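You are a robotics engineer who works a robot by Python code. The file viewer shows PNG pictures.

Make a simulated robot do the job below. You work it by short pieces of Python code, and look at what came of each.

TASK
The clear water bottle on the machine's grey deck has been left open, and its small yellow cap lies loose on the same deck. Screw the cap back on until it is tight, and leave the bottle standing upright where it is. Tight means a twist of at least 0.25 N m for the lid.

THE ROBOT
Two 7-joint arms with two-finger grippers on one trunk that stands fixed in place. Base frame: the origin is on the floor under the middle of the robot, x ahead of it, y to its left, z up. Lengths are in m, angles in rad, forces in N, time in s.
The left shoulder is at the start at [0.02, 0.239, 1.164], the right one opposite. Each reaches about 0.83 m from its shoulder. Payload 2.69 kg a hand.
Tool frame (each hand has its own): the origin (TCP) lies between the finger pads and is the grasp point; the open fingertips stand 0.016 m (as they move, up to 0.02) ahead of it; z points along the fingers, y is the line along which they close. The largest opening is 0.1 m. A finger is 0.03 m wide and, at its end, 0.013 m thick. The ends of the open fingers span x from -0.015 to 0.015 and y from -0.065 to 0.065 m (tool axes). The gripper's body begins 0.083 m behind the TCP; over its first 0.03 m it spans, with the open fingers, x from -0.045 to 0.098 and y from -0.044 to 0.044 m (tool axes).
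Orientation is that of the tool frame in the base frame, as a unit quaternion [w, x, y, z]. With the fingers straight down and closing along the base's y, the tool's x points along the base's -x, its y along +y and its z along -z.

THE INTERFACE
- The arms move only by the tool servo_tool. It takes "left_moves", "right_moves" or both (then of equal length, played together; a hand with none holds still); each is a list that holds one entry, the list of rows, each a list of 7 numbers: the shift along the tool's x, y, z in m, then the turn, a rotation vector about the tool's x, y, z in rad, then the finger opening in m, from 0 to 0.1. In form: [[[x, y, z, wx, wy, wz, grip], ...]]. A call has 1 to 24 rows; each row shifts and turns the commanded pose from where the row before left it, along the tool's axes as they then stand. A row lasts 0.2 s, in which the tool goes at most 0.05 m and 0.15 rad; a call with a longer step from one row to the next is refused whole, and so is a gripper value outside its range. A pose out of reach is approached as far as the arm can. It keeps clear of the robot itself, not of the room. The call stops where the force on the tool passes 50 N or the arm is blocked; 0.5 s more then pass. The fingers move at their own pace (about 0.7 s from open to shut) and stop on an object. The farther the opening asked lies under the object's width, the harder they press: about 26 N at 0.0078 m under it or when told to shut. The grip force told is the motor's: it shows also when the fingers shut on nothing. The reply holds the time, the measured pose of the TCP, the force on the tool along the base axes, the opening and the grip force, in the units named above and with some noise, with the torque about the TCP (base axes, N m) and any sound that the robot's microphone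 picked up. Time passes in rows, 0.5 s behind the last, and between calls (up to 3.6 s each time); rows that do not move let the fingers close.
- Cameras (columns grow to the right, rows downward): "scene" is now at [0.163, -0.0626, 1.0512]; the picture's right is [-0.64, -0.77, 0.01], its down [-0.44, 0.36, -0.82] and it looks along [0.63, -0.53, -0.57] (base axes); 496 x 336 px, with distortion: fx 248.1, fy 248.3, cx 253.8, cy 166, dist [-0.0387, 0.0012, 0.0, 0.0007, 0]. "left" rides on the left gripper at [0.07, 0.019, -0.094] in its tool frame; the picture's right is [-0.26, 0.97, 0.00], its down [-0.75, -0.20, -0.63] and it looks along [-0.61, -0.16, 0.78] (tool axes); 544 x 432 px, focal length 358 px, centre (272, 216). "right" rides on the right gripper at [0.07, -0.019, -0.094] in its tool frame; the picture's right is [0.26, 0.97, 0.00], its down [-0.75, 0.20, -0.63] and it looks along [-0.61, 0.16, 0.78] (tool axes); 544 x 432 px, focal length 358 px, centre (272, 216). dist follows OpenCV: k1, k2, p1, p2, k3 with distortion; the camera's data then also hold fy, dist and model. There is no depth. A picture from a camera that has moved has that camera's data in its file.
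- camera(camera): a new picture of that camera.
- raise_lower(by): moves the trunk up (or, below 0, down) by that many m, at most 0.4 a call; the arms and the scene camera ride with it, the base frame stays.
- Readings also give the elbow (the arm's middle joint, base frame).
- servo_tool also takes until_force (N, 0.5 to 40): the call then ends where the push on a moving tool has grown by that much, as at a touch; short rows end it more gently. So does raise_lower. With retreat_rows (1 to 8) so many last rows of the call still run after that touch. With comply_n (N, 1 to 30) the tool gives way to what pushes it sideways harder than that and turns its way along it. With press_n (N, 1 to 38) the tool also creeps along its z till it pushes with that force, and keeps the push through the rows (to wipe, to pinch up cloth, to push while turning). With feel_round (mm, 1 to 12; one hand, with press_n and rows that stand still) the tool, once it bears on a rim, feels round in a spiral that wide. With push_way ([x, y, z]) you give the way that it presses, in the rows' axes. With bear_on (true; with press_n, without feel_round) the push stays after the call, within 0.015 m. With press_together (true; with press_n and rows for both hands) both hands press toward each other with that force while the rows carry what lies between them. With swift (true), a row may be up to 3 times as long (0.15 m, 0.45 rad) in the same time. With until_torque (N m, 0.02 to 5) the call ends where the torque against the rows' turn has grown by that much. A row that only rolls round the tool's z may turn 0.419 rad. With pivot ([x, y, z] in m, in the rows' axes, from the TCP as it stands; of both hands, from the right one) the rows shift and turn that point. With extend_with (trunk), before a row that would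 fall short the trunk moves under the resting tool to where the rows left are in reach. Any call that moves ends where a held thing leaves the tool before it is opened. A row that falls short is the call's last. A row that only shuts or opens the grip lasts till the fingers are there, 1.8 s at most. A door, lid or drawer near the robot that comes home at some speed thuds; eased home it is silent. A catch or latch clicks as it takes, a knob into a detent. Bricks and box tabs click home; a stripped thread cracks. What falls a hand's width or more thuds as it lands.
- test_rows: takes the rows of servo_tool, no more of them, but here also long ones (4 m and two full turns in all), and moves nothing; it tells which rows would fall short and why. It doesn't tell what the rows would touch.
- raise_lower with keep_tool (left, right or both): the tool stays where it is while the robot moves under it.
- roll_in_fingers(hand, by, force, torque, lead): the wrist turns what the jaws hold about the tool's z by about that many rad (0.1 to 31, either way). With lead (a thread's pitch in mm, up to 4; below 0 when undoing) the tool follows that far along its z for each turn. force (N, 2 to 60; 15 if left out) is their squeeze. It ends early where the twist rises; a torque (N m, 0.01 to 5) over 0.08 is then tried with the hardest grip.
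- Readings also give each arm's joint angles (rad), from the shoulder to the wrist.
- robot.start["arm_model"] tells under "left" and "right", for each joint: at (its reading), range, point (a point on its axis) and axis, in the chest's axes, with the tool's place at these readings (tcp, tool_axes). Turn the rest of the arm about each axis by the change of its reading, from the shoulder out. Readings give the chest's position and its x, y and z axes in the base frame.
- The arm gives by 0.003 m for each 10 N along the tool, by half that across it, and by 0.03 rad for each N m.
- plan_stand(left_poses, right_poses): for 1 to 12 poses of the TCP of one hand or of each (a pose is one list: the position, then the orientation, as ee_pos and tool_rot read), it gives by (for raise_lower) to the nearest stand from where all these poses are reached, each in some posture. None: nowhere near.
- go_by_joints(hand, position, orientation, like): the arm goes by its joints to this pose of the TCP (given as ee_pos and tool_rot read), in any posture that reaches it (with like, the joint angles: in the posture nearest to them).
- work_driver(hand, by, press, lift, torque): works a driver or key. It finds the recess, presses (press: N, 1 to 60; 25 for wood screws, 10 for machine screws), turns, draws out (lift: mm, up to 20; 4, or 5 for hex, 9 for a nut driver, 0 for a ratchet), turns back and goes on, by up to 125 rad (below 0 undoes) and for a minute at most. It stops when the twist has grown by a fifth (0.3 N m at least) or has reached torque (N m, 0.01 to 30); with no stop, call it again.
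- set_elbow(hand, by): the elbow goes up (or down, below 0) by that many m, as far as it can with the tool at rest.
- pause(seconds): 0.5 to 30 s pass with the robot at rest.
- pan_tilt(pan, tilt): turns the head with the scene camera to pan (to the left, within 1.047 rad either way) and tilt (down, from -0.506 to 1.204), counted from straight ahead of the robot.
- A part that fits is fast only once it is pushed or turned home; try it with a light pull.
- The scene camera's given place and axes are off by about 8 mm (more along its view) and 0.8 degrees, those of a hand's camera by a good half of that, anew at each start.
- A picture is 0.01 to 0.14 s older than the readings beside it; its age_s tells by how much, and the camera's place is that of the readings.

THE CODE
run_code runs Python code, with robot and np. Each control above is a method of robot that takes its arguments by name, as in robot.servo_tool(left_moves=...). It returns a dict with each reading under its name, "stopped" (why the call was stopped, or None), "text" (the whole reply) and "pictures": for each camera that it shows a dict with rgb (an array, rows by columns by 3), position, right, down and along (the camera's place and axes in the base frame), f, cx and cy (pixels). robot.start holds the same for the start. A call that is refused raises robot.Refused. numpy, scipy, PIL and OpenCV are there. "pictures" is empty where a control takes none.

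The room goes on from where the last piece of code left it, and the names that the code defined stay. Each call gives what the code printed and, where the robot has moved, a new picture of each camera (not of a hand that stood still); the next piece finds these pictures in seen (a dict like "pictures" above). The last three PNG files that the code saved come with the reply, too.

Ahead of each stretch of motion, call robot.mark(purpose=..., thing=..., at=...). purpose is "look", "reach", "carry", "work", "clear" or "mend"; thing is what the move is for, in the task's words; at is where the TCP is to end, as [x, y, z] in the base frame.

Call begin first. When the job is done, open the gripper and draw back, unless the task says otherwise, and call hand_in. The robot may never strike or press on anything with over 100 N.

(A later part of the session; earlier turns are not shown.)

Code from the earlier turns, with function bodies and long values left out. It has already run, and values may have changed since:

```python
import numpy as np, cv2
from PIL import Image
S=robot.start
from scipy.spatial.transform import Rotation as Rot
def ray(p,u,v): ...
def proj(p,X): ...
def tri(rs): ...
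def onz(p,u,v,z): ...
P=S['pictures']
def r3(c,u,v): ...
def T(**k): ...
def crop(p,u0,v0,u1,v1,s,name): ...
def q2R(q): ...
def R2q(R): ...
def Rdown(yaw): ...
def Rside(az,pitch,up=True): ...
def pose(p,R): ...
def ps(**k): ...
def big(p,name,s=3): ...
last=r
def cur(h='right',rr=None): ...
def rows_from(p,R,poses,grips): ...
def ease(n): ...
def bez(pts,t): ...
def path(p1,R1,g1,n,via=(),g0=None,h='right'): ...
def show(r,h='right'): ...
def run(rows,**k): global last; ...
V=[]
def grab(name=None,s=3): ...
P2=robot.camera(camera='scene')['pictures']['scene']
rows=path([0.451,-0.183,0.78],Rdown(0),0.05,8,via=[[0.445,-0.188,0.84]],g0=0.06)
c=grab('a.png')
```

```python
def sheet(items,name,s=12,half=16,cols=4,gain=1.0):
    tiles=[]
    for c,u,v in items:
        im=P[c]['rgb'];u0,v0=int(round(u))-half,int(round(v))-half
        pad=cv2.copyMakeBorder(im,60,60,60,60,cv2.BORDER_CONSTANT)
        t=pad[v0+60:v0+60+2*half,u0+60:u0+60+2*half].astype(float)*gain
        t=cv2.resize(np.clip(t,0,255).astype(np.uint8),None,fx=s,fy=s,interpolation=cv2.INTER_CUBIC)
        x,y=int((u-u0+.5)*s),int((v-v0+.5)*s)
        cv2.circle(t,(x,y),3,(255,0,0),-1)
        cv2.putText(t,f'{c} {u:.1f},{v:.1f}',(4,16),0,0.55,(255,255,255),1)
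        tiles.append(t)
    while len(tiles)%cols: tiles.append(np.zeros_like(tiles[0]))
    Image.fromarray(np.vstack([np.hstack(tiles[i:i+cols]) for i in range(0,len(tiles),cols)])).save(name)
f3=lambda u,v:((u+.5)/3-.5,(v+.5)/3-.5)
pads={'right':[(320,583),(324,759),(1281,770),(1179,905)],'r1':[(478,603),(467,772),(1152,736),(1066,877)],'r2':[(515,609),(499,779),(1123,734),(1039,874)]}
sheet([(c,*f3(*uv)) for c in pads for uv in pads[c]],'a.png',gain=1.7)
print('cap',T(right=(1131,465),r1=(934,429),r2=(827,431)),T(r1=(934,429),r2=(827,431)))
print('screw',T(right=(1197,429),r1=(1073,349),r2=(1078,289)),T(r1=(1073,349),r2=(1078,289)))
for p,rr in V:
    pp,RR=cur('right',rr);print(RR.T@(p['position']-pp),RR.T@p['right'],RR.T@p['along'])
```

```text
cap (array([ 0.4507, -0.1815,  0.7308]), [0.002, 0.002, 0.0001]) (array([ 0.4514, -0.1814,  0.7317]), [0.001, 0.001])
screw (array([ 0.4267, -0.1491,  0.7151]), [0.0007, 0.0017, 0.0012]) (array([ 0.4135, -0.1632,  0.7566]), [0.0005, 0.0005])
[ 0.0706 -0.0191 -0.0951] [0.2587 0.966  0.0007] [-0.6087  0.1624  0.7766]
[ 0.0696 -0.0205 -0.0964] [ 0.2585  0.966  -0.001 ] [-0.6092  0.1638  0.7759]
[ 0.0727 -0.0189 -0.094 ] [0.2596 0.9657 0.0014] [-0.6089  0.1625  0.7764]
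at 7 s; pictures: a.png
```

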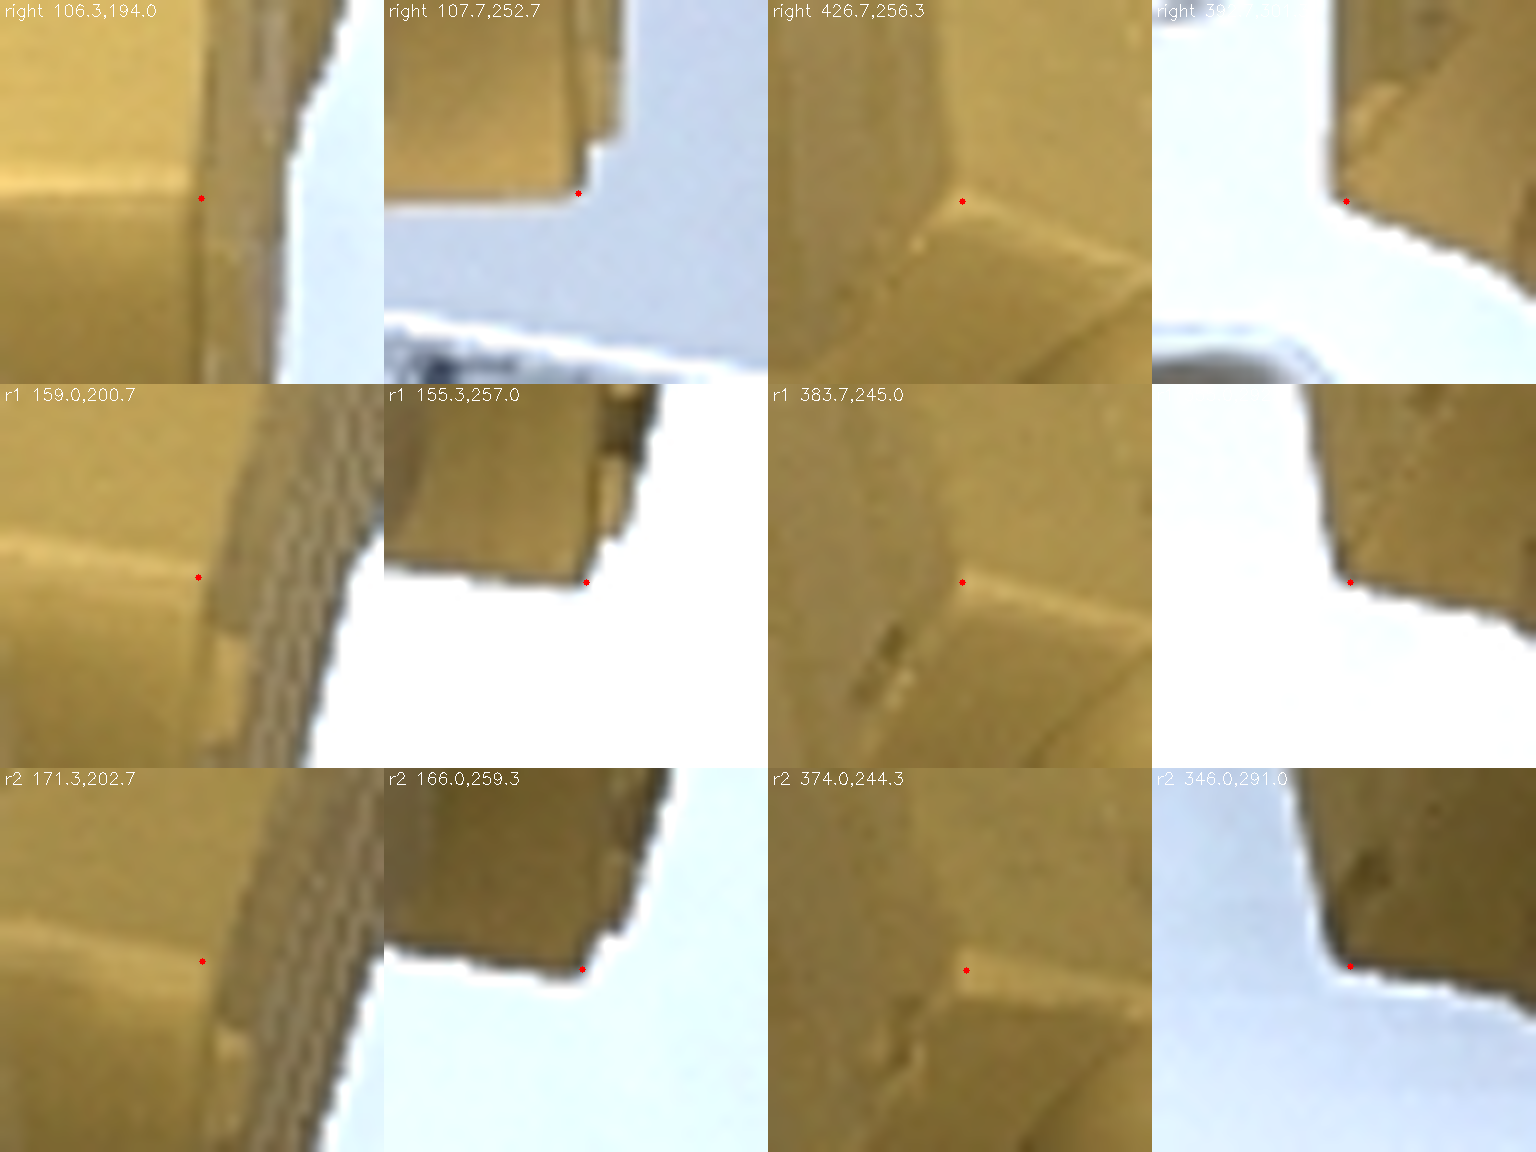

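```python
from scipy.optimize import least_squares
padpx={'right':[(106.3,193.0),(107.9,253.0),(426.3,255.8),(391.9,301.0)],'r1':[(160.0,201.2),(155.2,257.3),(383.4,244.5),(354.3,291.7)],'r2':[(172.5,203.5),(165.9,260.0),(373.3,243.5),(344.9,290.8)]}
# nominal mount
cr=np.array([0.2588,0.9659,0.0]);ca=np.array([-0.6089,0.1631,0.7763]);ca-=cr*(ca@cr);ca/=np.linalg.norm(ca)
Mr=np.stack([cr,np.cross(ca,cr),ca],1);tr=np.array([0.0703,-0.0189,-0.0943])
def Rc(p):
    U,_,Vt=np.linalg.svd(np.stack([p['right'],p['down'],p['along']],1));return U@Vt
def adj(p,m,e=np.zeros(6)):
    R=Rc(p);q=dict(p)
    q['position']=p['position']+R@m[:3]+e[:3]
    R=Rot.from_rotvec(e[3:]).as_matrix()@R@Rot.from_rotvec(m[3:]).as_matrix()
    q['right'],q['down'],q['along']=R.T;return q
toolcam=dict(position=tr,right=Mr[:,0],down=Mr[:,1],along=Mr[:,2],f=357.6,cx=271.5,cy=215.5)
EE={'right':S,'r1':V[1][1],'r2':V[2][1]}
def base_cam(c):
    p=dict(P[c])
    if 'dist' not in p: p['cx'],p['cy']=271.5,215.5
    if c in EE:
        pp,RR=cur('right',EE[c]);p['position']=0.5*(p['position']+pp+Rc(p)@Mr.T@tr)
    return p
obs={
'cap':dict(scene=(591,642),right=(1131,465),left=(510,309),r1=(934,429),r2=(827,431)),
'screw':dict(scene=(566,708),right=(1197,429),left=(546,237),r1=(1074,349.5),r2=(1078,289)),
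'screw2':dict(scene=(1035,449),right=(313,208),scene1=(1121,850)),
'ring':dict(scene=(696,220),scene1=(765,617),right=(768,828),left=(194,818)),
'pscrew':dict(scene=(411,531),scene1=(448,965),left=(613,363),r1=(1404,821)),
'X1':dict(scene=(838,143),right=(700,768),scene1=(897,557)),
'X3':dict(scene=(917,133),right=(496,732),scene1=(968,542)),
'otop':dict(scene1=(879,431),right=(686,992)),
'hose':dict(scene=(308,838),right=(1414,487),r1=(1526,475)),
}
def BA(obs,padpx,verbose=True):
    cams=sorted({c for o in obs.values() for c in o});BC={c:base_cam(c) for c in cams}
    typ=lambda c:0 if c.startswith('scene') else 1 if c.startswith('l') else 2
    names=list(obs);pk=list(padpx)
    x0=np.concatenate([np.zeros(18+6*len(cams))]+[T(**obs[n])[0] for n in names]+[[0.012]]+[[0.03,-0.016]]*len(pk))
    def unpack(x):
        m=x[:18].reshape(3,6);i=18+6*len(cams);e=x[18:i].reshape(-1,6);X=x[i:i+3*len(names)].reshape(-1,3);i+=3*len(names)
        return m,e,X,x[i],x[i+1:].reshape(-1,2)
    def res(x):
        m,e,X,a,bc=unpack(x);out=[]
        C={c:adj(BC[c],m[typ(c)],e[i]) for i,c in enumerate(cams)}
        for n,Xn in zip(names,X):
            for c,uv in obs[n].items(): out+=list((proj(C[c],Xn)[0]-f3(*uv))/0.6)
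        tc=adj(toolcam,m[2])
        for k,(b,cz) in zip(pk,bc):
            out+=list(((proj(tc,np.array([[a,-b,cz],[-a,-b,cz],[a,b,cz],[-a,b,cz]]))-padpx[k])/0.8).ravel())
        out+=list(m[0]/np.array([.005,.005,.008,.009,.009,.009]))
        for j in (1,2): out+=list(m[j]/np.array([.003,.003,.004,.005,.005,.005]))
        out+=list((e/np.array([.0008]*3+[.0015]*3)).ravel())
        return np.array(out)
    s=least_squares(res,x0,x_scale=0.001,loss='soft_l1',f_scale=2)
    m,e,X,a,bc=unpack(s.x);sd=unpack(np.sqrt(np.diag(np.linalg.inv(s.jac.T@s.jac))))
    if verbose:
        print('cost',s.cost,len(s.fun)-len(x0));print(m);print(sd[0][2]);print(a,bc)
        for n,Xn,d in zip(names,X,sd[2]): print(n,Xn,d)
    C={c:adj(BC[c],m[typ(c)],e[i]) for i,c in enumerate(cams)}
    return C,dict(zip(names,X)),m
C,X,m=BA(obs,padpx)
def tcp_of(c):
    tc=adj(toolcam,m[2]);R=Rc(C[c])@Rc(tc).T;return C[c]['position']-R@tc['position'],R
for c in EE: print(c,tcp_of(c)[0],EE[c]['right_ee_pos'],P[c]['position']-Rc(P[c])@Mr.T@tr)
print(X['cap']-tcp_of('r2')[0],X['screw']-tcp_of('r2')[0])
```

```text
cost 10.571041800908402 54
[[-0.0001  0.0046 -0.0091  0.0018  0.0029 -0.0101]
 [-0.0013 -0.0007 -0.0001  0.0016 -0.0034  0.007 ]
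 [ 0.0009  0.0015  0.0007 -0.0032  0.0021  0.0055]]
[0.0003 0.0022 0.0028 0.0029 0.0028 0.0018]
0.010422337760530835 [[ 0.0429 -0.0246]
 [ 0.0304 -0.0234]
 [ 0.0273 -0.0236]]
cap [ 0.4497 -0.1803  0.7403] [0.0028 0.001  0.0038]
screw [ 0.4248 -0.1508  0.73  ] [0.0026 0.0012 0.0038]
screw2 [ 0.4258 -0.6009  0.7281] [0.0031 0.0023 0.0045]
ring [ 0.569  -0.347   0.9279] [0.003  0.0012 0.0031]
pscrew [ 0.4447 -0.1052  0.8585] [0.0025 0.0013 0.0028]
X1 [ 0.4852 -0.389   0.9826] [0.0027 0.0011 0.0029]
X3 [ 0.4846 -0.4578  0.9834] [0.0029 0.0013 0.003 ]
otop [ 0.5007 -0.3845  1.0602] [0.003  0.0011 0.0028]
hose [ 0.4253 -0.0209  0.7347] [0.0028 0.0021 0.004 ]
right [ 0.2903 -0.4024  1.1502] [0.2903, -0.4024, 1.1497] [ 0.29   -0.4026  1.1505]
r1 [ 0.4012 -0.2257  0.8909] [0.4011, -0.2246, 0.89] [ 0.4018 -0.2261  0.8922]
r2 [ 0.4496 -0.1835  0.7824] [0.4505, -0.1837, 0.7824] [ 0.4481 -0.1838  0.7821]
[ 0.0001  0.0031 -0.0421] [-0.0248  0.0327 -0.0524]
at 7 s; pictures: none, as the robot has not moved
```

```python
def rel(d,g,n,w=(0,0,0),g0=None,lin=False):
    p,R=cur()
    ts=np.arange(1,n+1)/n if lin else ease(n);g0=g if g0 is None else g0
    return rows_from(p,R,[(p+np.array(d)*t,Rot.from_rotvec(np.array(w)*t).as_matrix()@R) for t in ts],[g0+(g-g0)*t for t in ts])
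robot.mark(purpose="reach",thing="yellow cap",at=[0.450,-0.1805,0.749])
r=run(rel([0.0003,0.003,-0.0255],0.05,6),until_force=4)
c=grab('a.png');P['r3']=V[-1][0];EE['r3']=r
print(P['r3']['position']-Rc(P['r3'])@Mr.T@tr)
```

```text
time: 8.9
right_ee_pos: [0.4485, -0.179, 0.7557]
right_tool_rot: [-0.002, -0.002, 1.0, 0.001]
right_ft_force: [0.6, -0.8, 0.2]
right_moment: [-0.02, 0.01, -0.02]
right_gripper_width: 0.0501
right_grip_force: 0.0
right_joint angles: [1.929, -0.248, -0.065, 1.669, 0.56, -0.278, -0.333]
right_elbow: [0.3218, -0.1626, 1.2442]
right joints allow a turn about the tool's z of: [0.698, -4.014]
chest position: [0.0208, 0.0002, 1.164]
chest axes: [[0.9998, -0.0001, -0.0173], [0.0001, 1.0, 0.0], [0.0173, 0.0, 0.9998]]
[ 0.4495 -0.1792  0.7561]
at 9 s; pictures: scene, right, a.png
```

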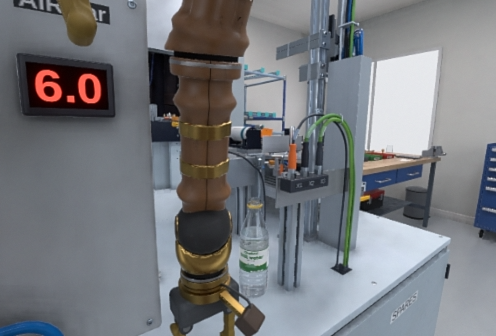

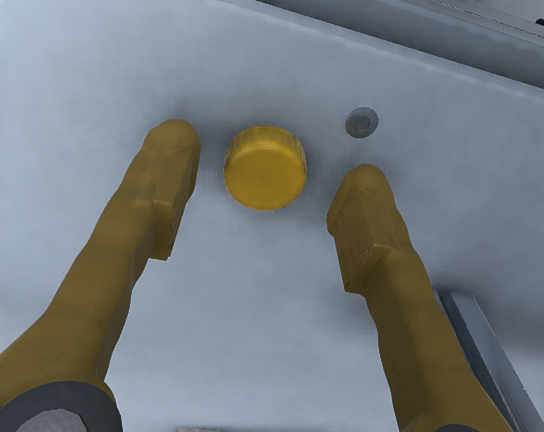

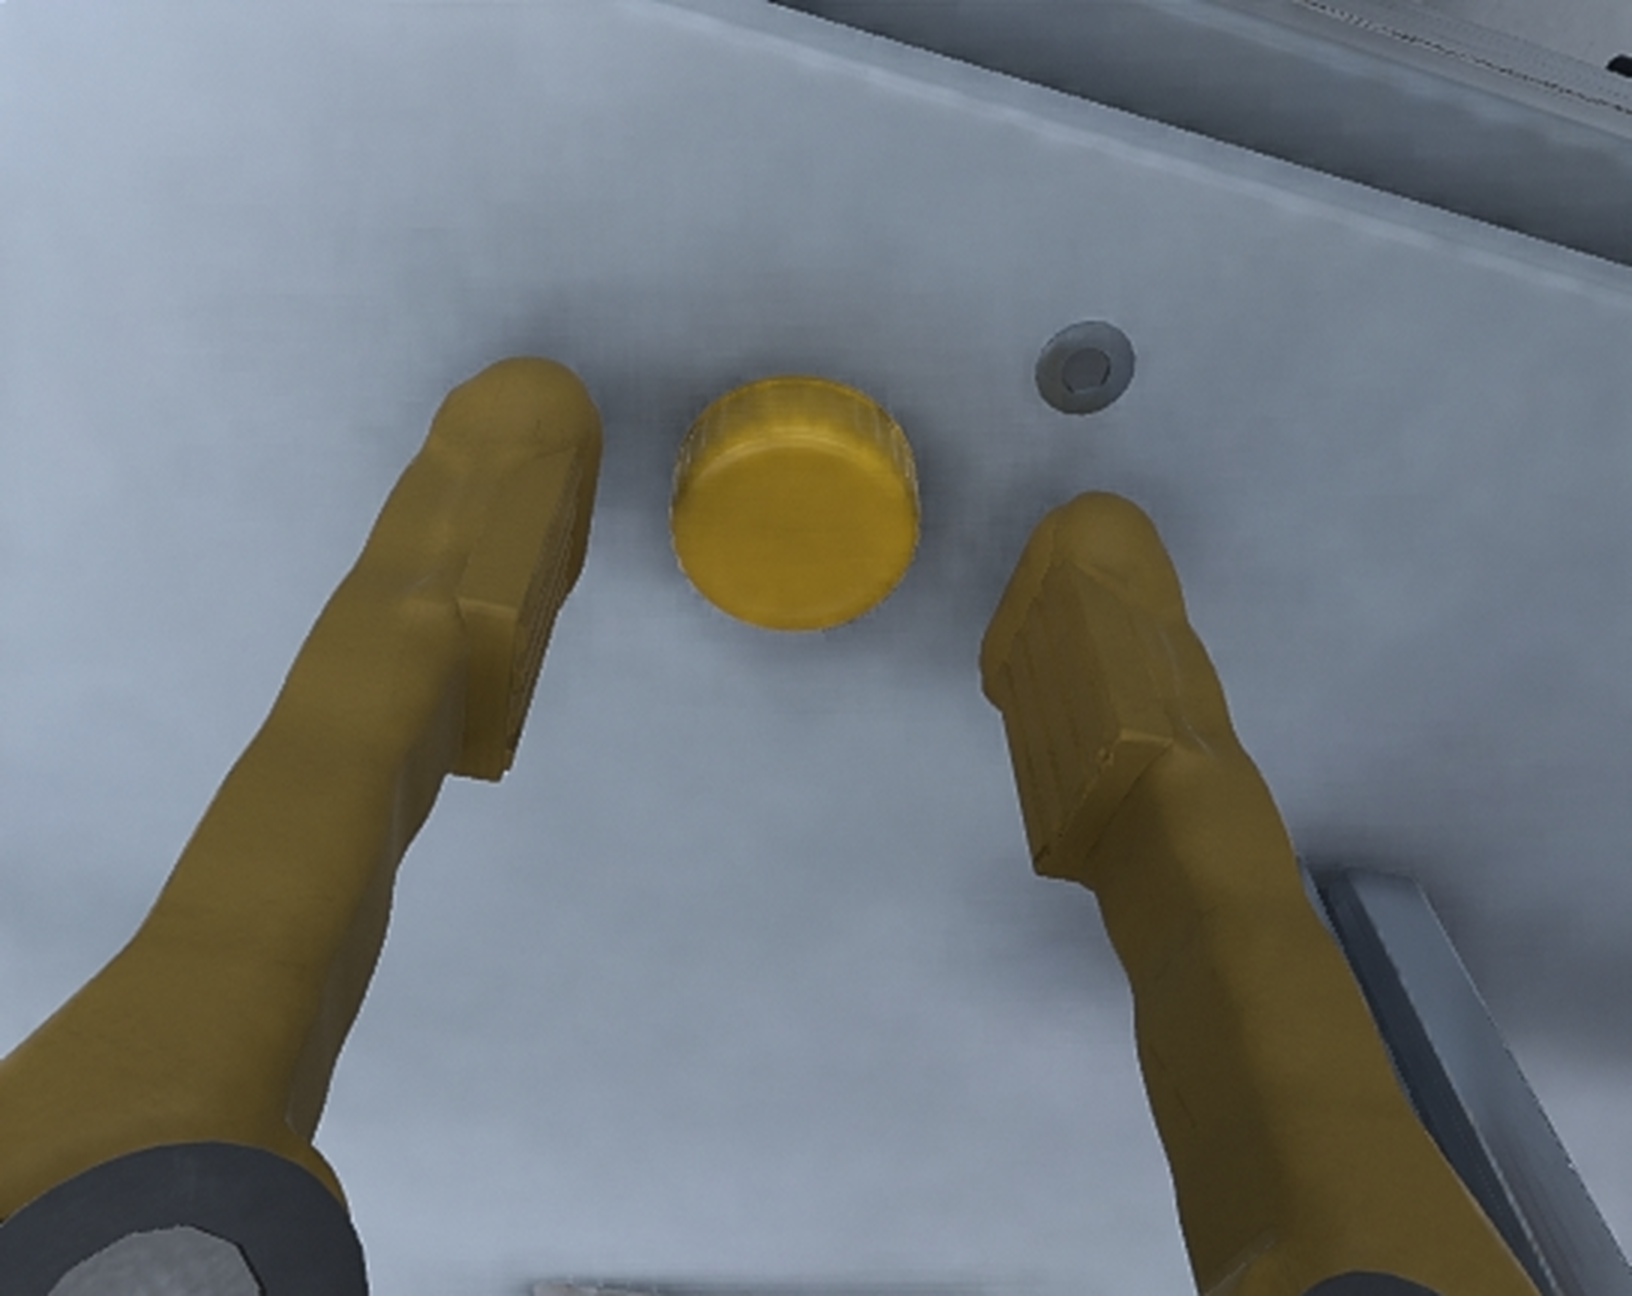

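```python
r=run(rel([0,0,-0.014],0.044,14,lin=True),until_force=2.5)
c=grab('a.png');P['r4']=V[-1][0];EE['r4']=r
print(P['r4']['position']-Rc(P['r4'])@Mr.T@tr)
```

```text
time: 12.1
right_ee_pos: [0.4501, -0.1787, 0.7441]
right_tool_rot: [-0.003, 0.002, 1.0, 0.001]
right_ft_force: [0.3, -0.1, -0.9]
right_moment: [0.02, -0.01, -0.01]
right_gripper_width: 0.044
right_grip_force: 0.1
right_joint angles: [1.895, -0.25, -0.072, 1.639, 0.56, -0.278, -0.323]
right_elbow: [0.325, -0.1652, 1.2333]
right joints allow a turn about the tool's z of: [0.698, -4.014]
chest position: [0.0208, 0.0002, 1.164]
chest axes: [[0.9999, 0.0, -0.0173], [0.0, 1.0, 0.0], [0.0173, 0.0, 0.9999]]
stopped in row 13 (right hand): the force on the tool changed by as much as was asked; the commanded pose now lies on the row's line, as far along as the tool got
[ 0.4501 -0.1787  0.745 ]
at 12 s; pictures: scene, right, a.png
```

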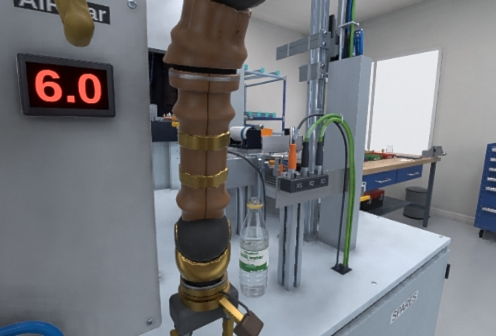

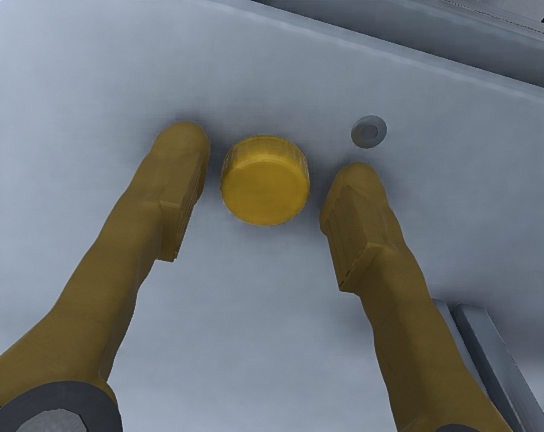

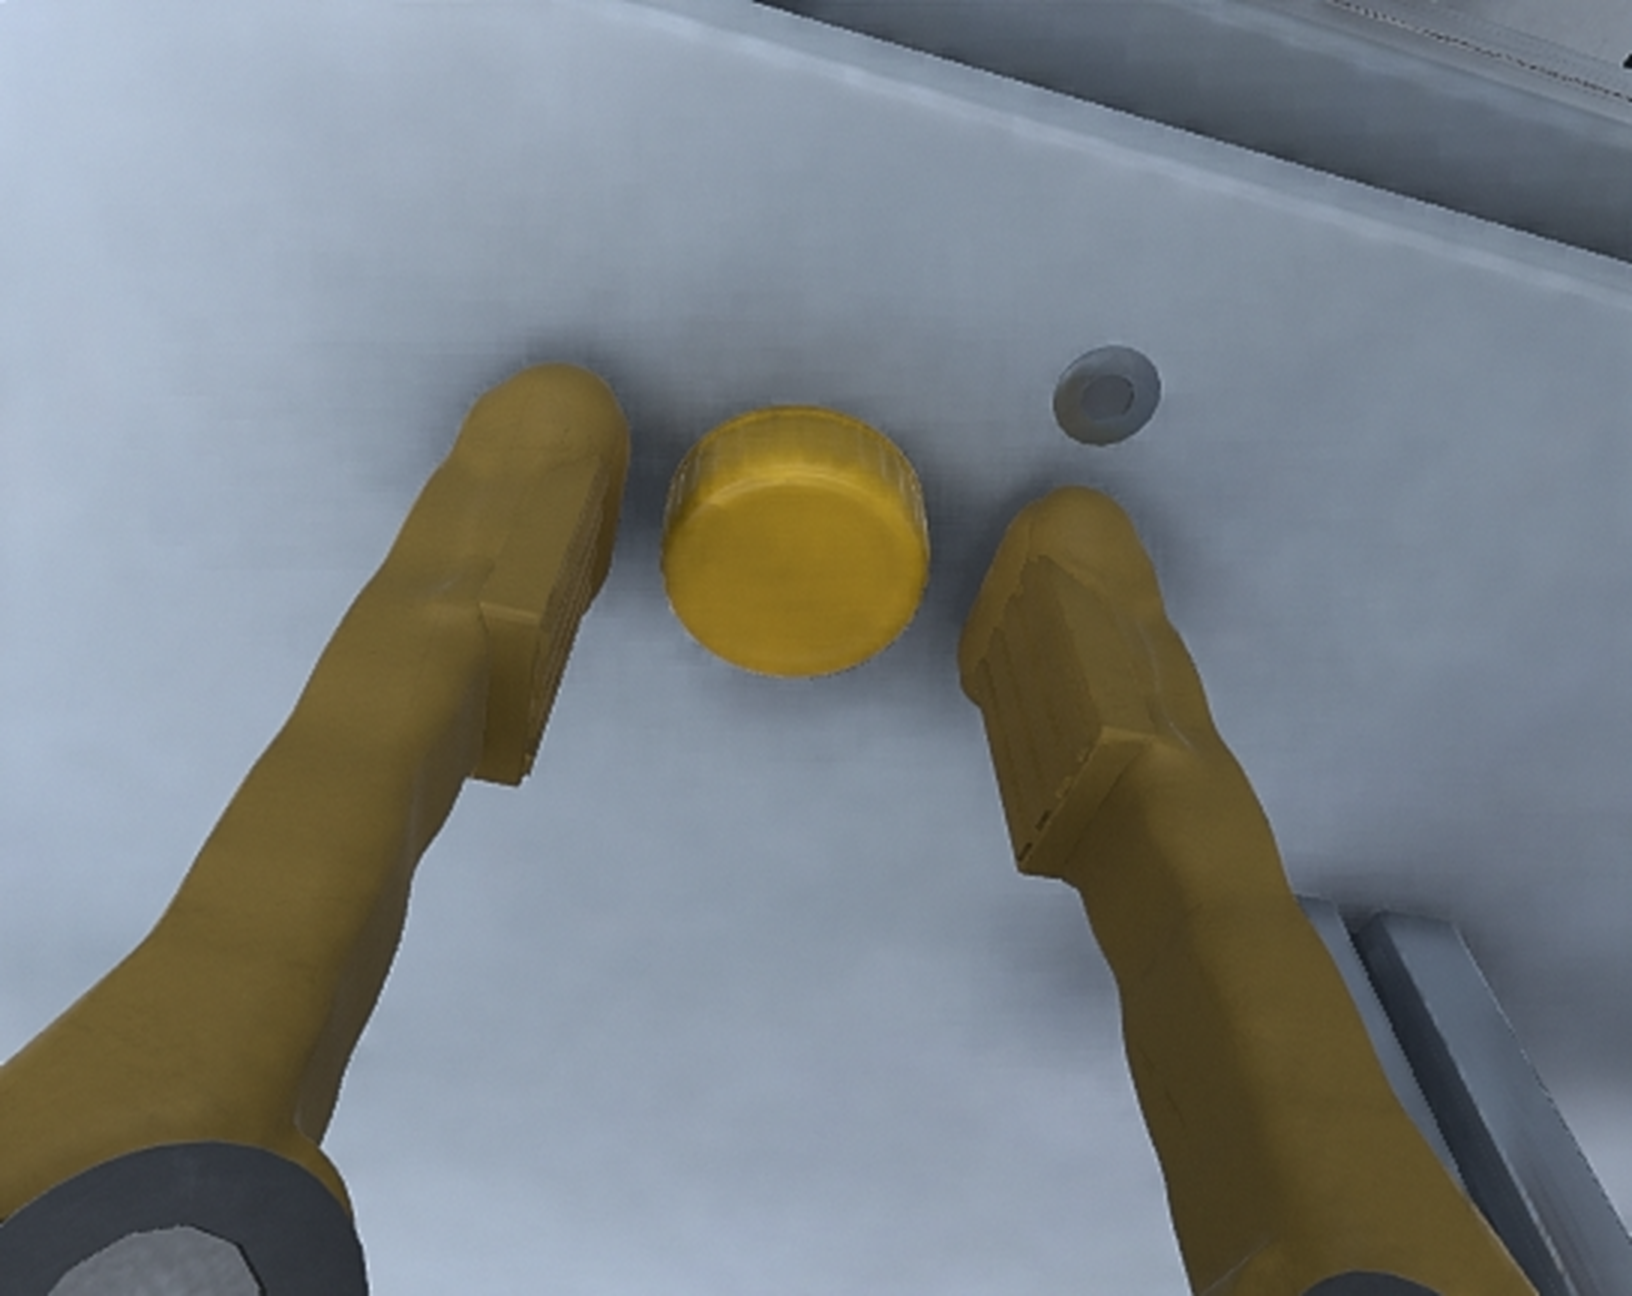

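```python
def yellow_contour(p,seed,th=None,up=4):
    im=p['rgb'].astype(np.float32);y=(im[...,0]-im[...,2])
    y=cv2.resize(y,None,fx=up,fy=up,interpolation=cv2.INTER_CUBIC)
    mk=(y>(30 if th is None else th)).astype(np.uint8)
    n,lab=cv2.connectedComponents(mk);k=lab[int(seed[1]*up),int(seed[0]*up)]
    cs,_=cv2.findContours((lab==k).astype(np.uint8),cv2.RETR_EXTERNAL,cv2.CHAIN_APPROX_NONE)
    return (max(cs,key=len)[:,0]+.5)/up-.5
ang=np.linspace(0,2*np.pi,120,endpoint=False);circ=np.stack([np.cos(ang),np.sin(ang),0*ang],1)
from scipy.spatial import ConvexHull
def hull_d(uv,pts):
    h=ConvexHull(uv);return (pts@h.equations[:,:2].T+h.equations[:,2]).max(1)
def cap_pts(c,rad,h,ax=np.array([0,0,-1.]),Rm=np.eye(3)):
    return np.vstack([c+(circ*rad)@Rm.T,c+(circ*rad+ax*(h-0.0012))@Rm.T,c+(circ*(rad-0.0012)+ax*h)@Rm.T])
ct=yellow_contour(P['r4'],(265,190))[::6]
tc=adj(toolcam,m[2])
for cam,nm in ((tc,'cal'),(toolcam,'nom')):
  for zb in (0.018,0.0205):
    s=least_squares(lambda x:hull_d(proj(cam,cap_pts(np.array([x[0],x[1],zb]),x[2],x[3])),ct),[0,0,0.015,0.012],x_scale=0.001,diff_step=None)
    print(nm,zb,s.x,np.std(s.fun))
# finger tips: capsule fit
cl=yellow_contour(P['r4'],(185,150),th=18);cr_=yellow_contour(P['r4'],(355,190),th=18)
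ptsL=cl[(cl[:,1]<137)|((cl[:,0]>200)&(cl[:,1]<190))][::4]
ptsR=cr_[(cr_[:,1]<178)|((cr_[:,0]<340)&(cr_[:,1]<232))][::4]
ph=np.linspace(-np.pi/2,np.pi/2,25);sph=np.vstack([circ[::2]*np.cos(a)+[0,0,np.sin(a)] for a in ph])
def tipres(x,cam):
    x0,y0,hl,yy,rad=x;zz=0.02-rad
    return np.concatenate([hull_d(proj(cam,np.vstack([sph*rad+[x0+sx*hl,y0+sy*yy,zz] for sx in(-1,1)])),pts) for sy,pts in((-1,ptsL),(1,ptsR))])
for cam in (tc,toolcam):
    s=least_squares(tipres,[0,0,0.009,0.028,0.0065],args=(cam,),x_scale=0.001);print(s.x,np.std(s.fun))
crop(P['r4'],140,100,400,300,6,'a.png')
```

```text
cal 0.018 [-0.0006 -0.0011  0.0153  0.0133] 0.4105295306334996
cal 0.0205 [-0.0021 -0.0007  0.0156  0.0135] 0.4105295306200266
nom 0.018 [ 0.0014 -0.0029  0.0152  0.0132] 0.40392102681829234
nom 0.0205 [-0.0002 -0.0025  0.0156  0.0134] 0.40392102681963604
[-0.0016  0.0003  0.0078  0.0309  0.0083] 0.6291464640306771
[ 0.0005 -0.0015  0.0076  0.0307  0.0083] 0.6494693111344563
at 12 s; pictures: a.png
```

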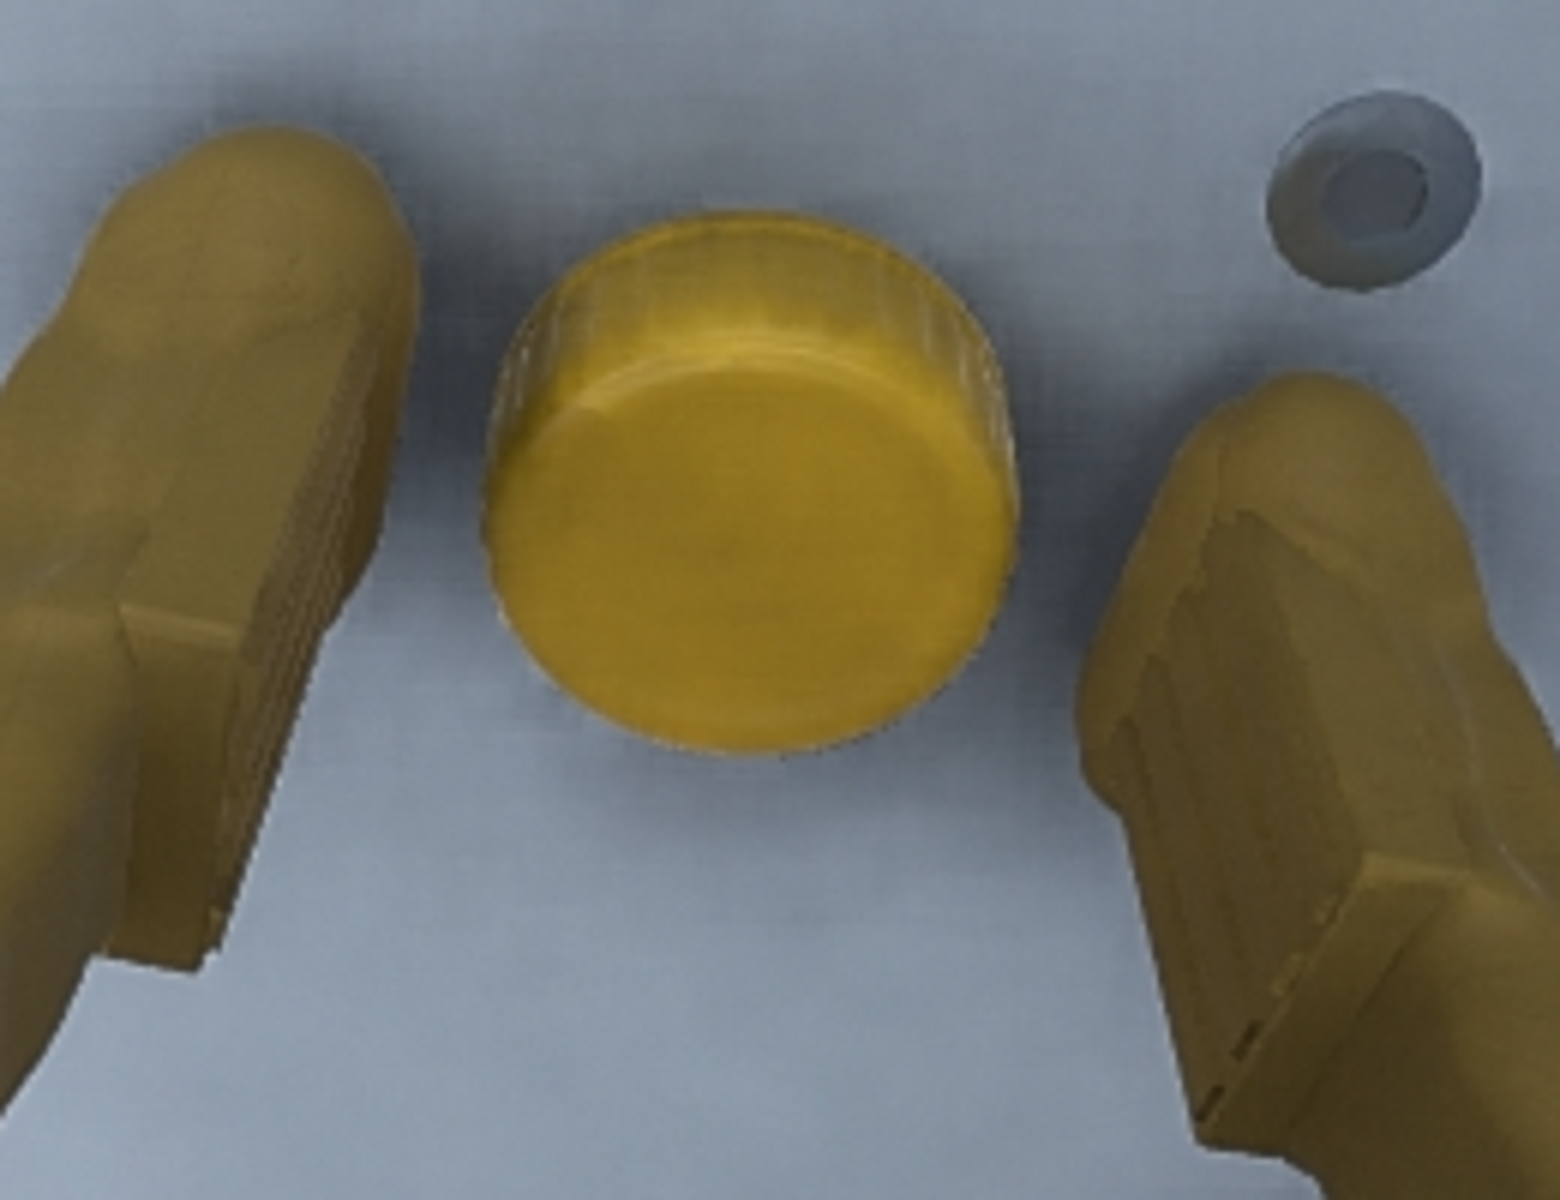

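```python
rows=rel([0.0004,-0.0008,0.0002],0.036,1)+[[0,0,0,0,0,0,0.0]]*3
r=run(rows)
c=grab('a.png');P['r5']=V[-1][0];EE['r5']=r
print(P['r5']['position']-Rc(P['r5'])@Mr.T@tr)
crop(P['r5'],140,100,400,300,6,'a.png')
```

```text
time: 13.4
right_ee_pos: [0.4495, -0.1806, 0.7449]
right_tool_rot: [-0.005, 0.0, 1.0, -0.001]
right_ft_force: [-0.1, -0.8, 0.5]
right_mean force: [0.08, -0.15, 0.16]
right_moment: [0.02, 0.0, 0.01]
right_gripper_width: 0.0315
right_grip_force: 25.2
right_joint angles: [1.895, -0.25, -0.073, 1.639, 0.559, -0.281, -0.325]
right_elbow: [0.325, -0.1652, 1.2333]
right joints allow a turn about the tool's z of: [0.698, -4.014]
chest position: [0.0208, 0.0002, 1.164]
chest axes: [[0.9998, 0.0, -0.0173], [0.0, 1.0, 0.0], [0.0173, 0.0, 0.9998]]
[ 0.4488 -0.1793  0.7467]
at 13 s; pictures: scene, right, a.png
```

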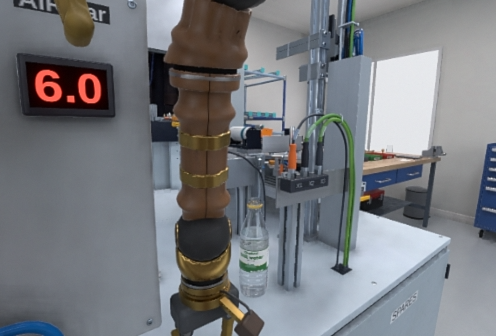

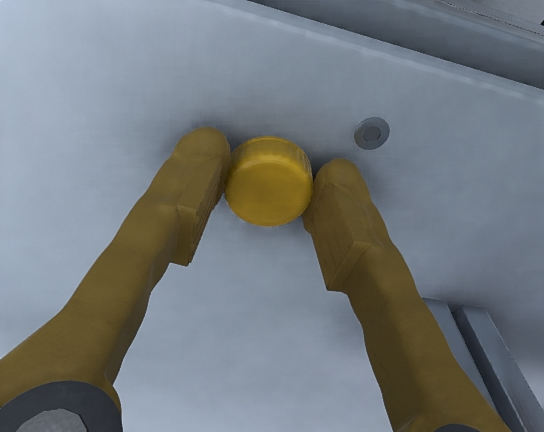

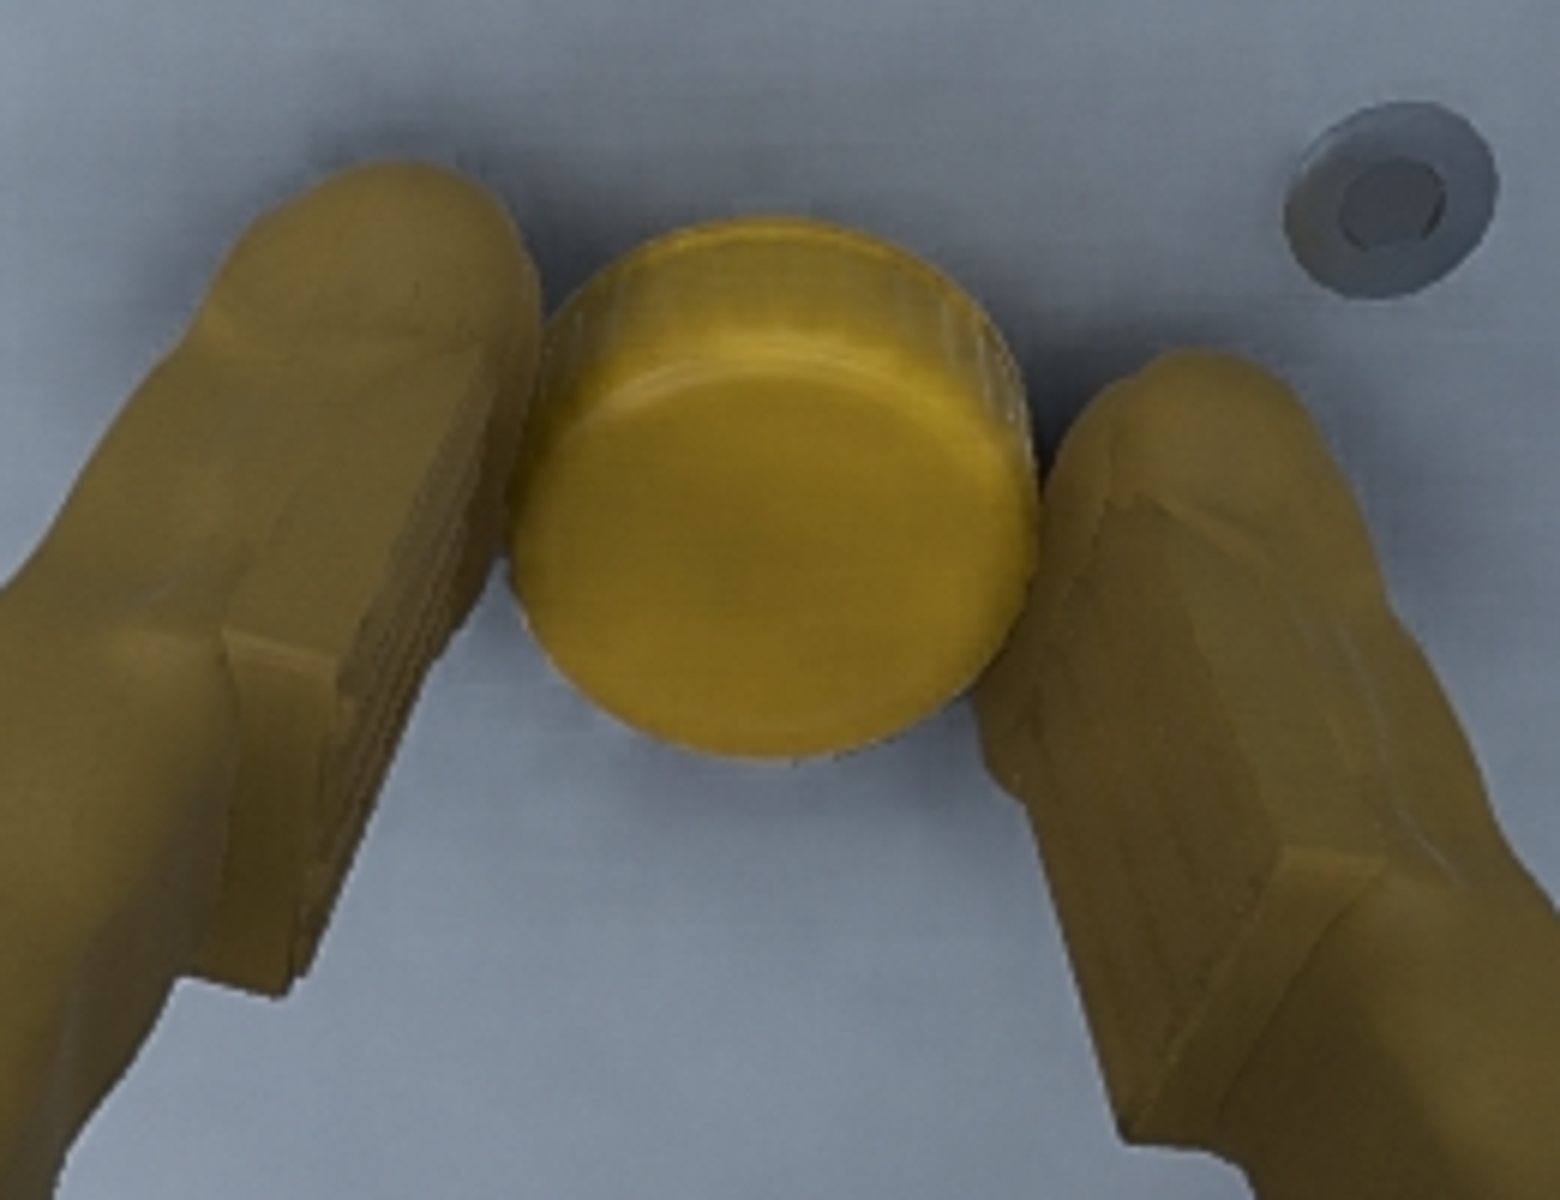

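```python
p,R=cur()
way=[(np.array([0.455,-0.21,0.90]),Rdown(0)),(np.array([0.53,-0.28,1.0]),Rdown(-45)),(np.array([0.573,-0.349,0.99]),Rdown(-45)),(np.array([0.573,-0.349,0.95]),Rdown(-45))]
rows=rows_from(p,R,way,[0]*4)+[[0,0,0,0,0,0.3,0]]*14
t=robot.test_rows(right_moves=[rows]);print(t['text'])
```

```text
right hand would fall short: row 15, 16, 17, 18 (row 15: joint 7 at its end (1 is at the shoulder); short by 0.0 m and 0.314 rad; another posture of the arm reaches the last pose; with extend_with the robot looks for a place from which the rows are in reach)
at 13 s; pictures: scene
```

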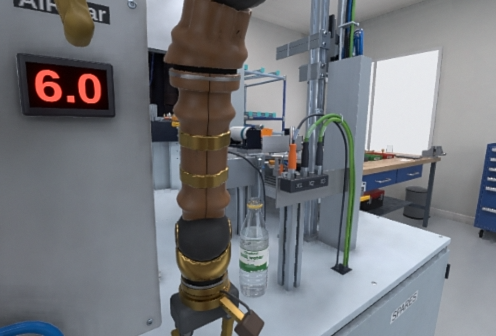

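```python
robot.mark(purpose="carry",thing="yellow cap",at=[0.573,-0.348,0.948])
p,R=cur();ts=ease(14)
w=Rot.from_matrix(R.T@Rdown(-42)).as_rotvec()
rows=rows_from(p,R,[(bez([p,[0.45,-0.185,0.87],[0.49,-0.25,0.99],[0.545,-0.305,0.995]],t),R@Rot.from_rotvec(w*max(0,(t-0.15)/0.85)).as_matrix()) for t in ts],[0]*14)
print(np.linalg.norm(np.array(rows)[:,:3],axis=1).max())
t=robot.test_rows(right_moves=[rows]);print(t['text'])
def snap(k,name='a.png'):
    grab(name);P[k]=V[-1][0];EE[k]=last;print('cam tcp',P[k]['position']-Rc(P[k])@Mr.T@tr)
def ssnap(k,name='b.png'):
    P[k]=robot.camera(camera='scene')['pictures']['scene'];big(P[k],name)
if 'every' in t['text']:
    r=run(rows);snap('r6');ssnap('scene6')
```

```text
0.03143377604531732
every row is in reach
time: 16.8
right_ee_pos: [0.5446, -0.3054, 0.9961]
right_tool_rot: [0.004, 0.359, 0.933, 0.002]
right_ft_force: [-0.5, -0.1, -0.4]
right_moment: [0.0, -0.02, 0.02]
right_gripper_width: 0.0315
right_grip_force: 25.5
right_joint angles: [2.295, -0.133, -0.384, 1.433, 0.468, -0.948, 0.288]
right_elbow: [0.2794, -0.2074, 1.3532]
right joints allow a turn about the tool's z of: [1.571, -4.189]
chest position: [0.0207, 0.0002, 1.1635]
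chest axes: [[0.9999, 0.0, -0.0173], [0.0, 1.0, 0.0], [0.0173, 0.0, 0.9999]]
cam tcp [ 0.5426 -0.3057  0.9956]
at 17 s; pictures: scene, right, a.png, b.png
```

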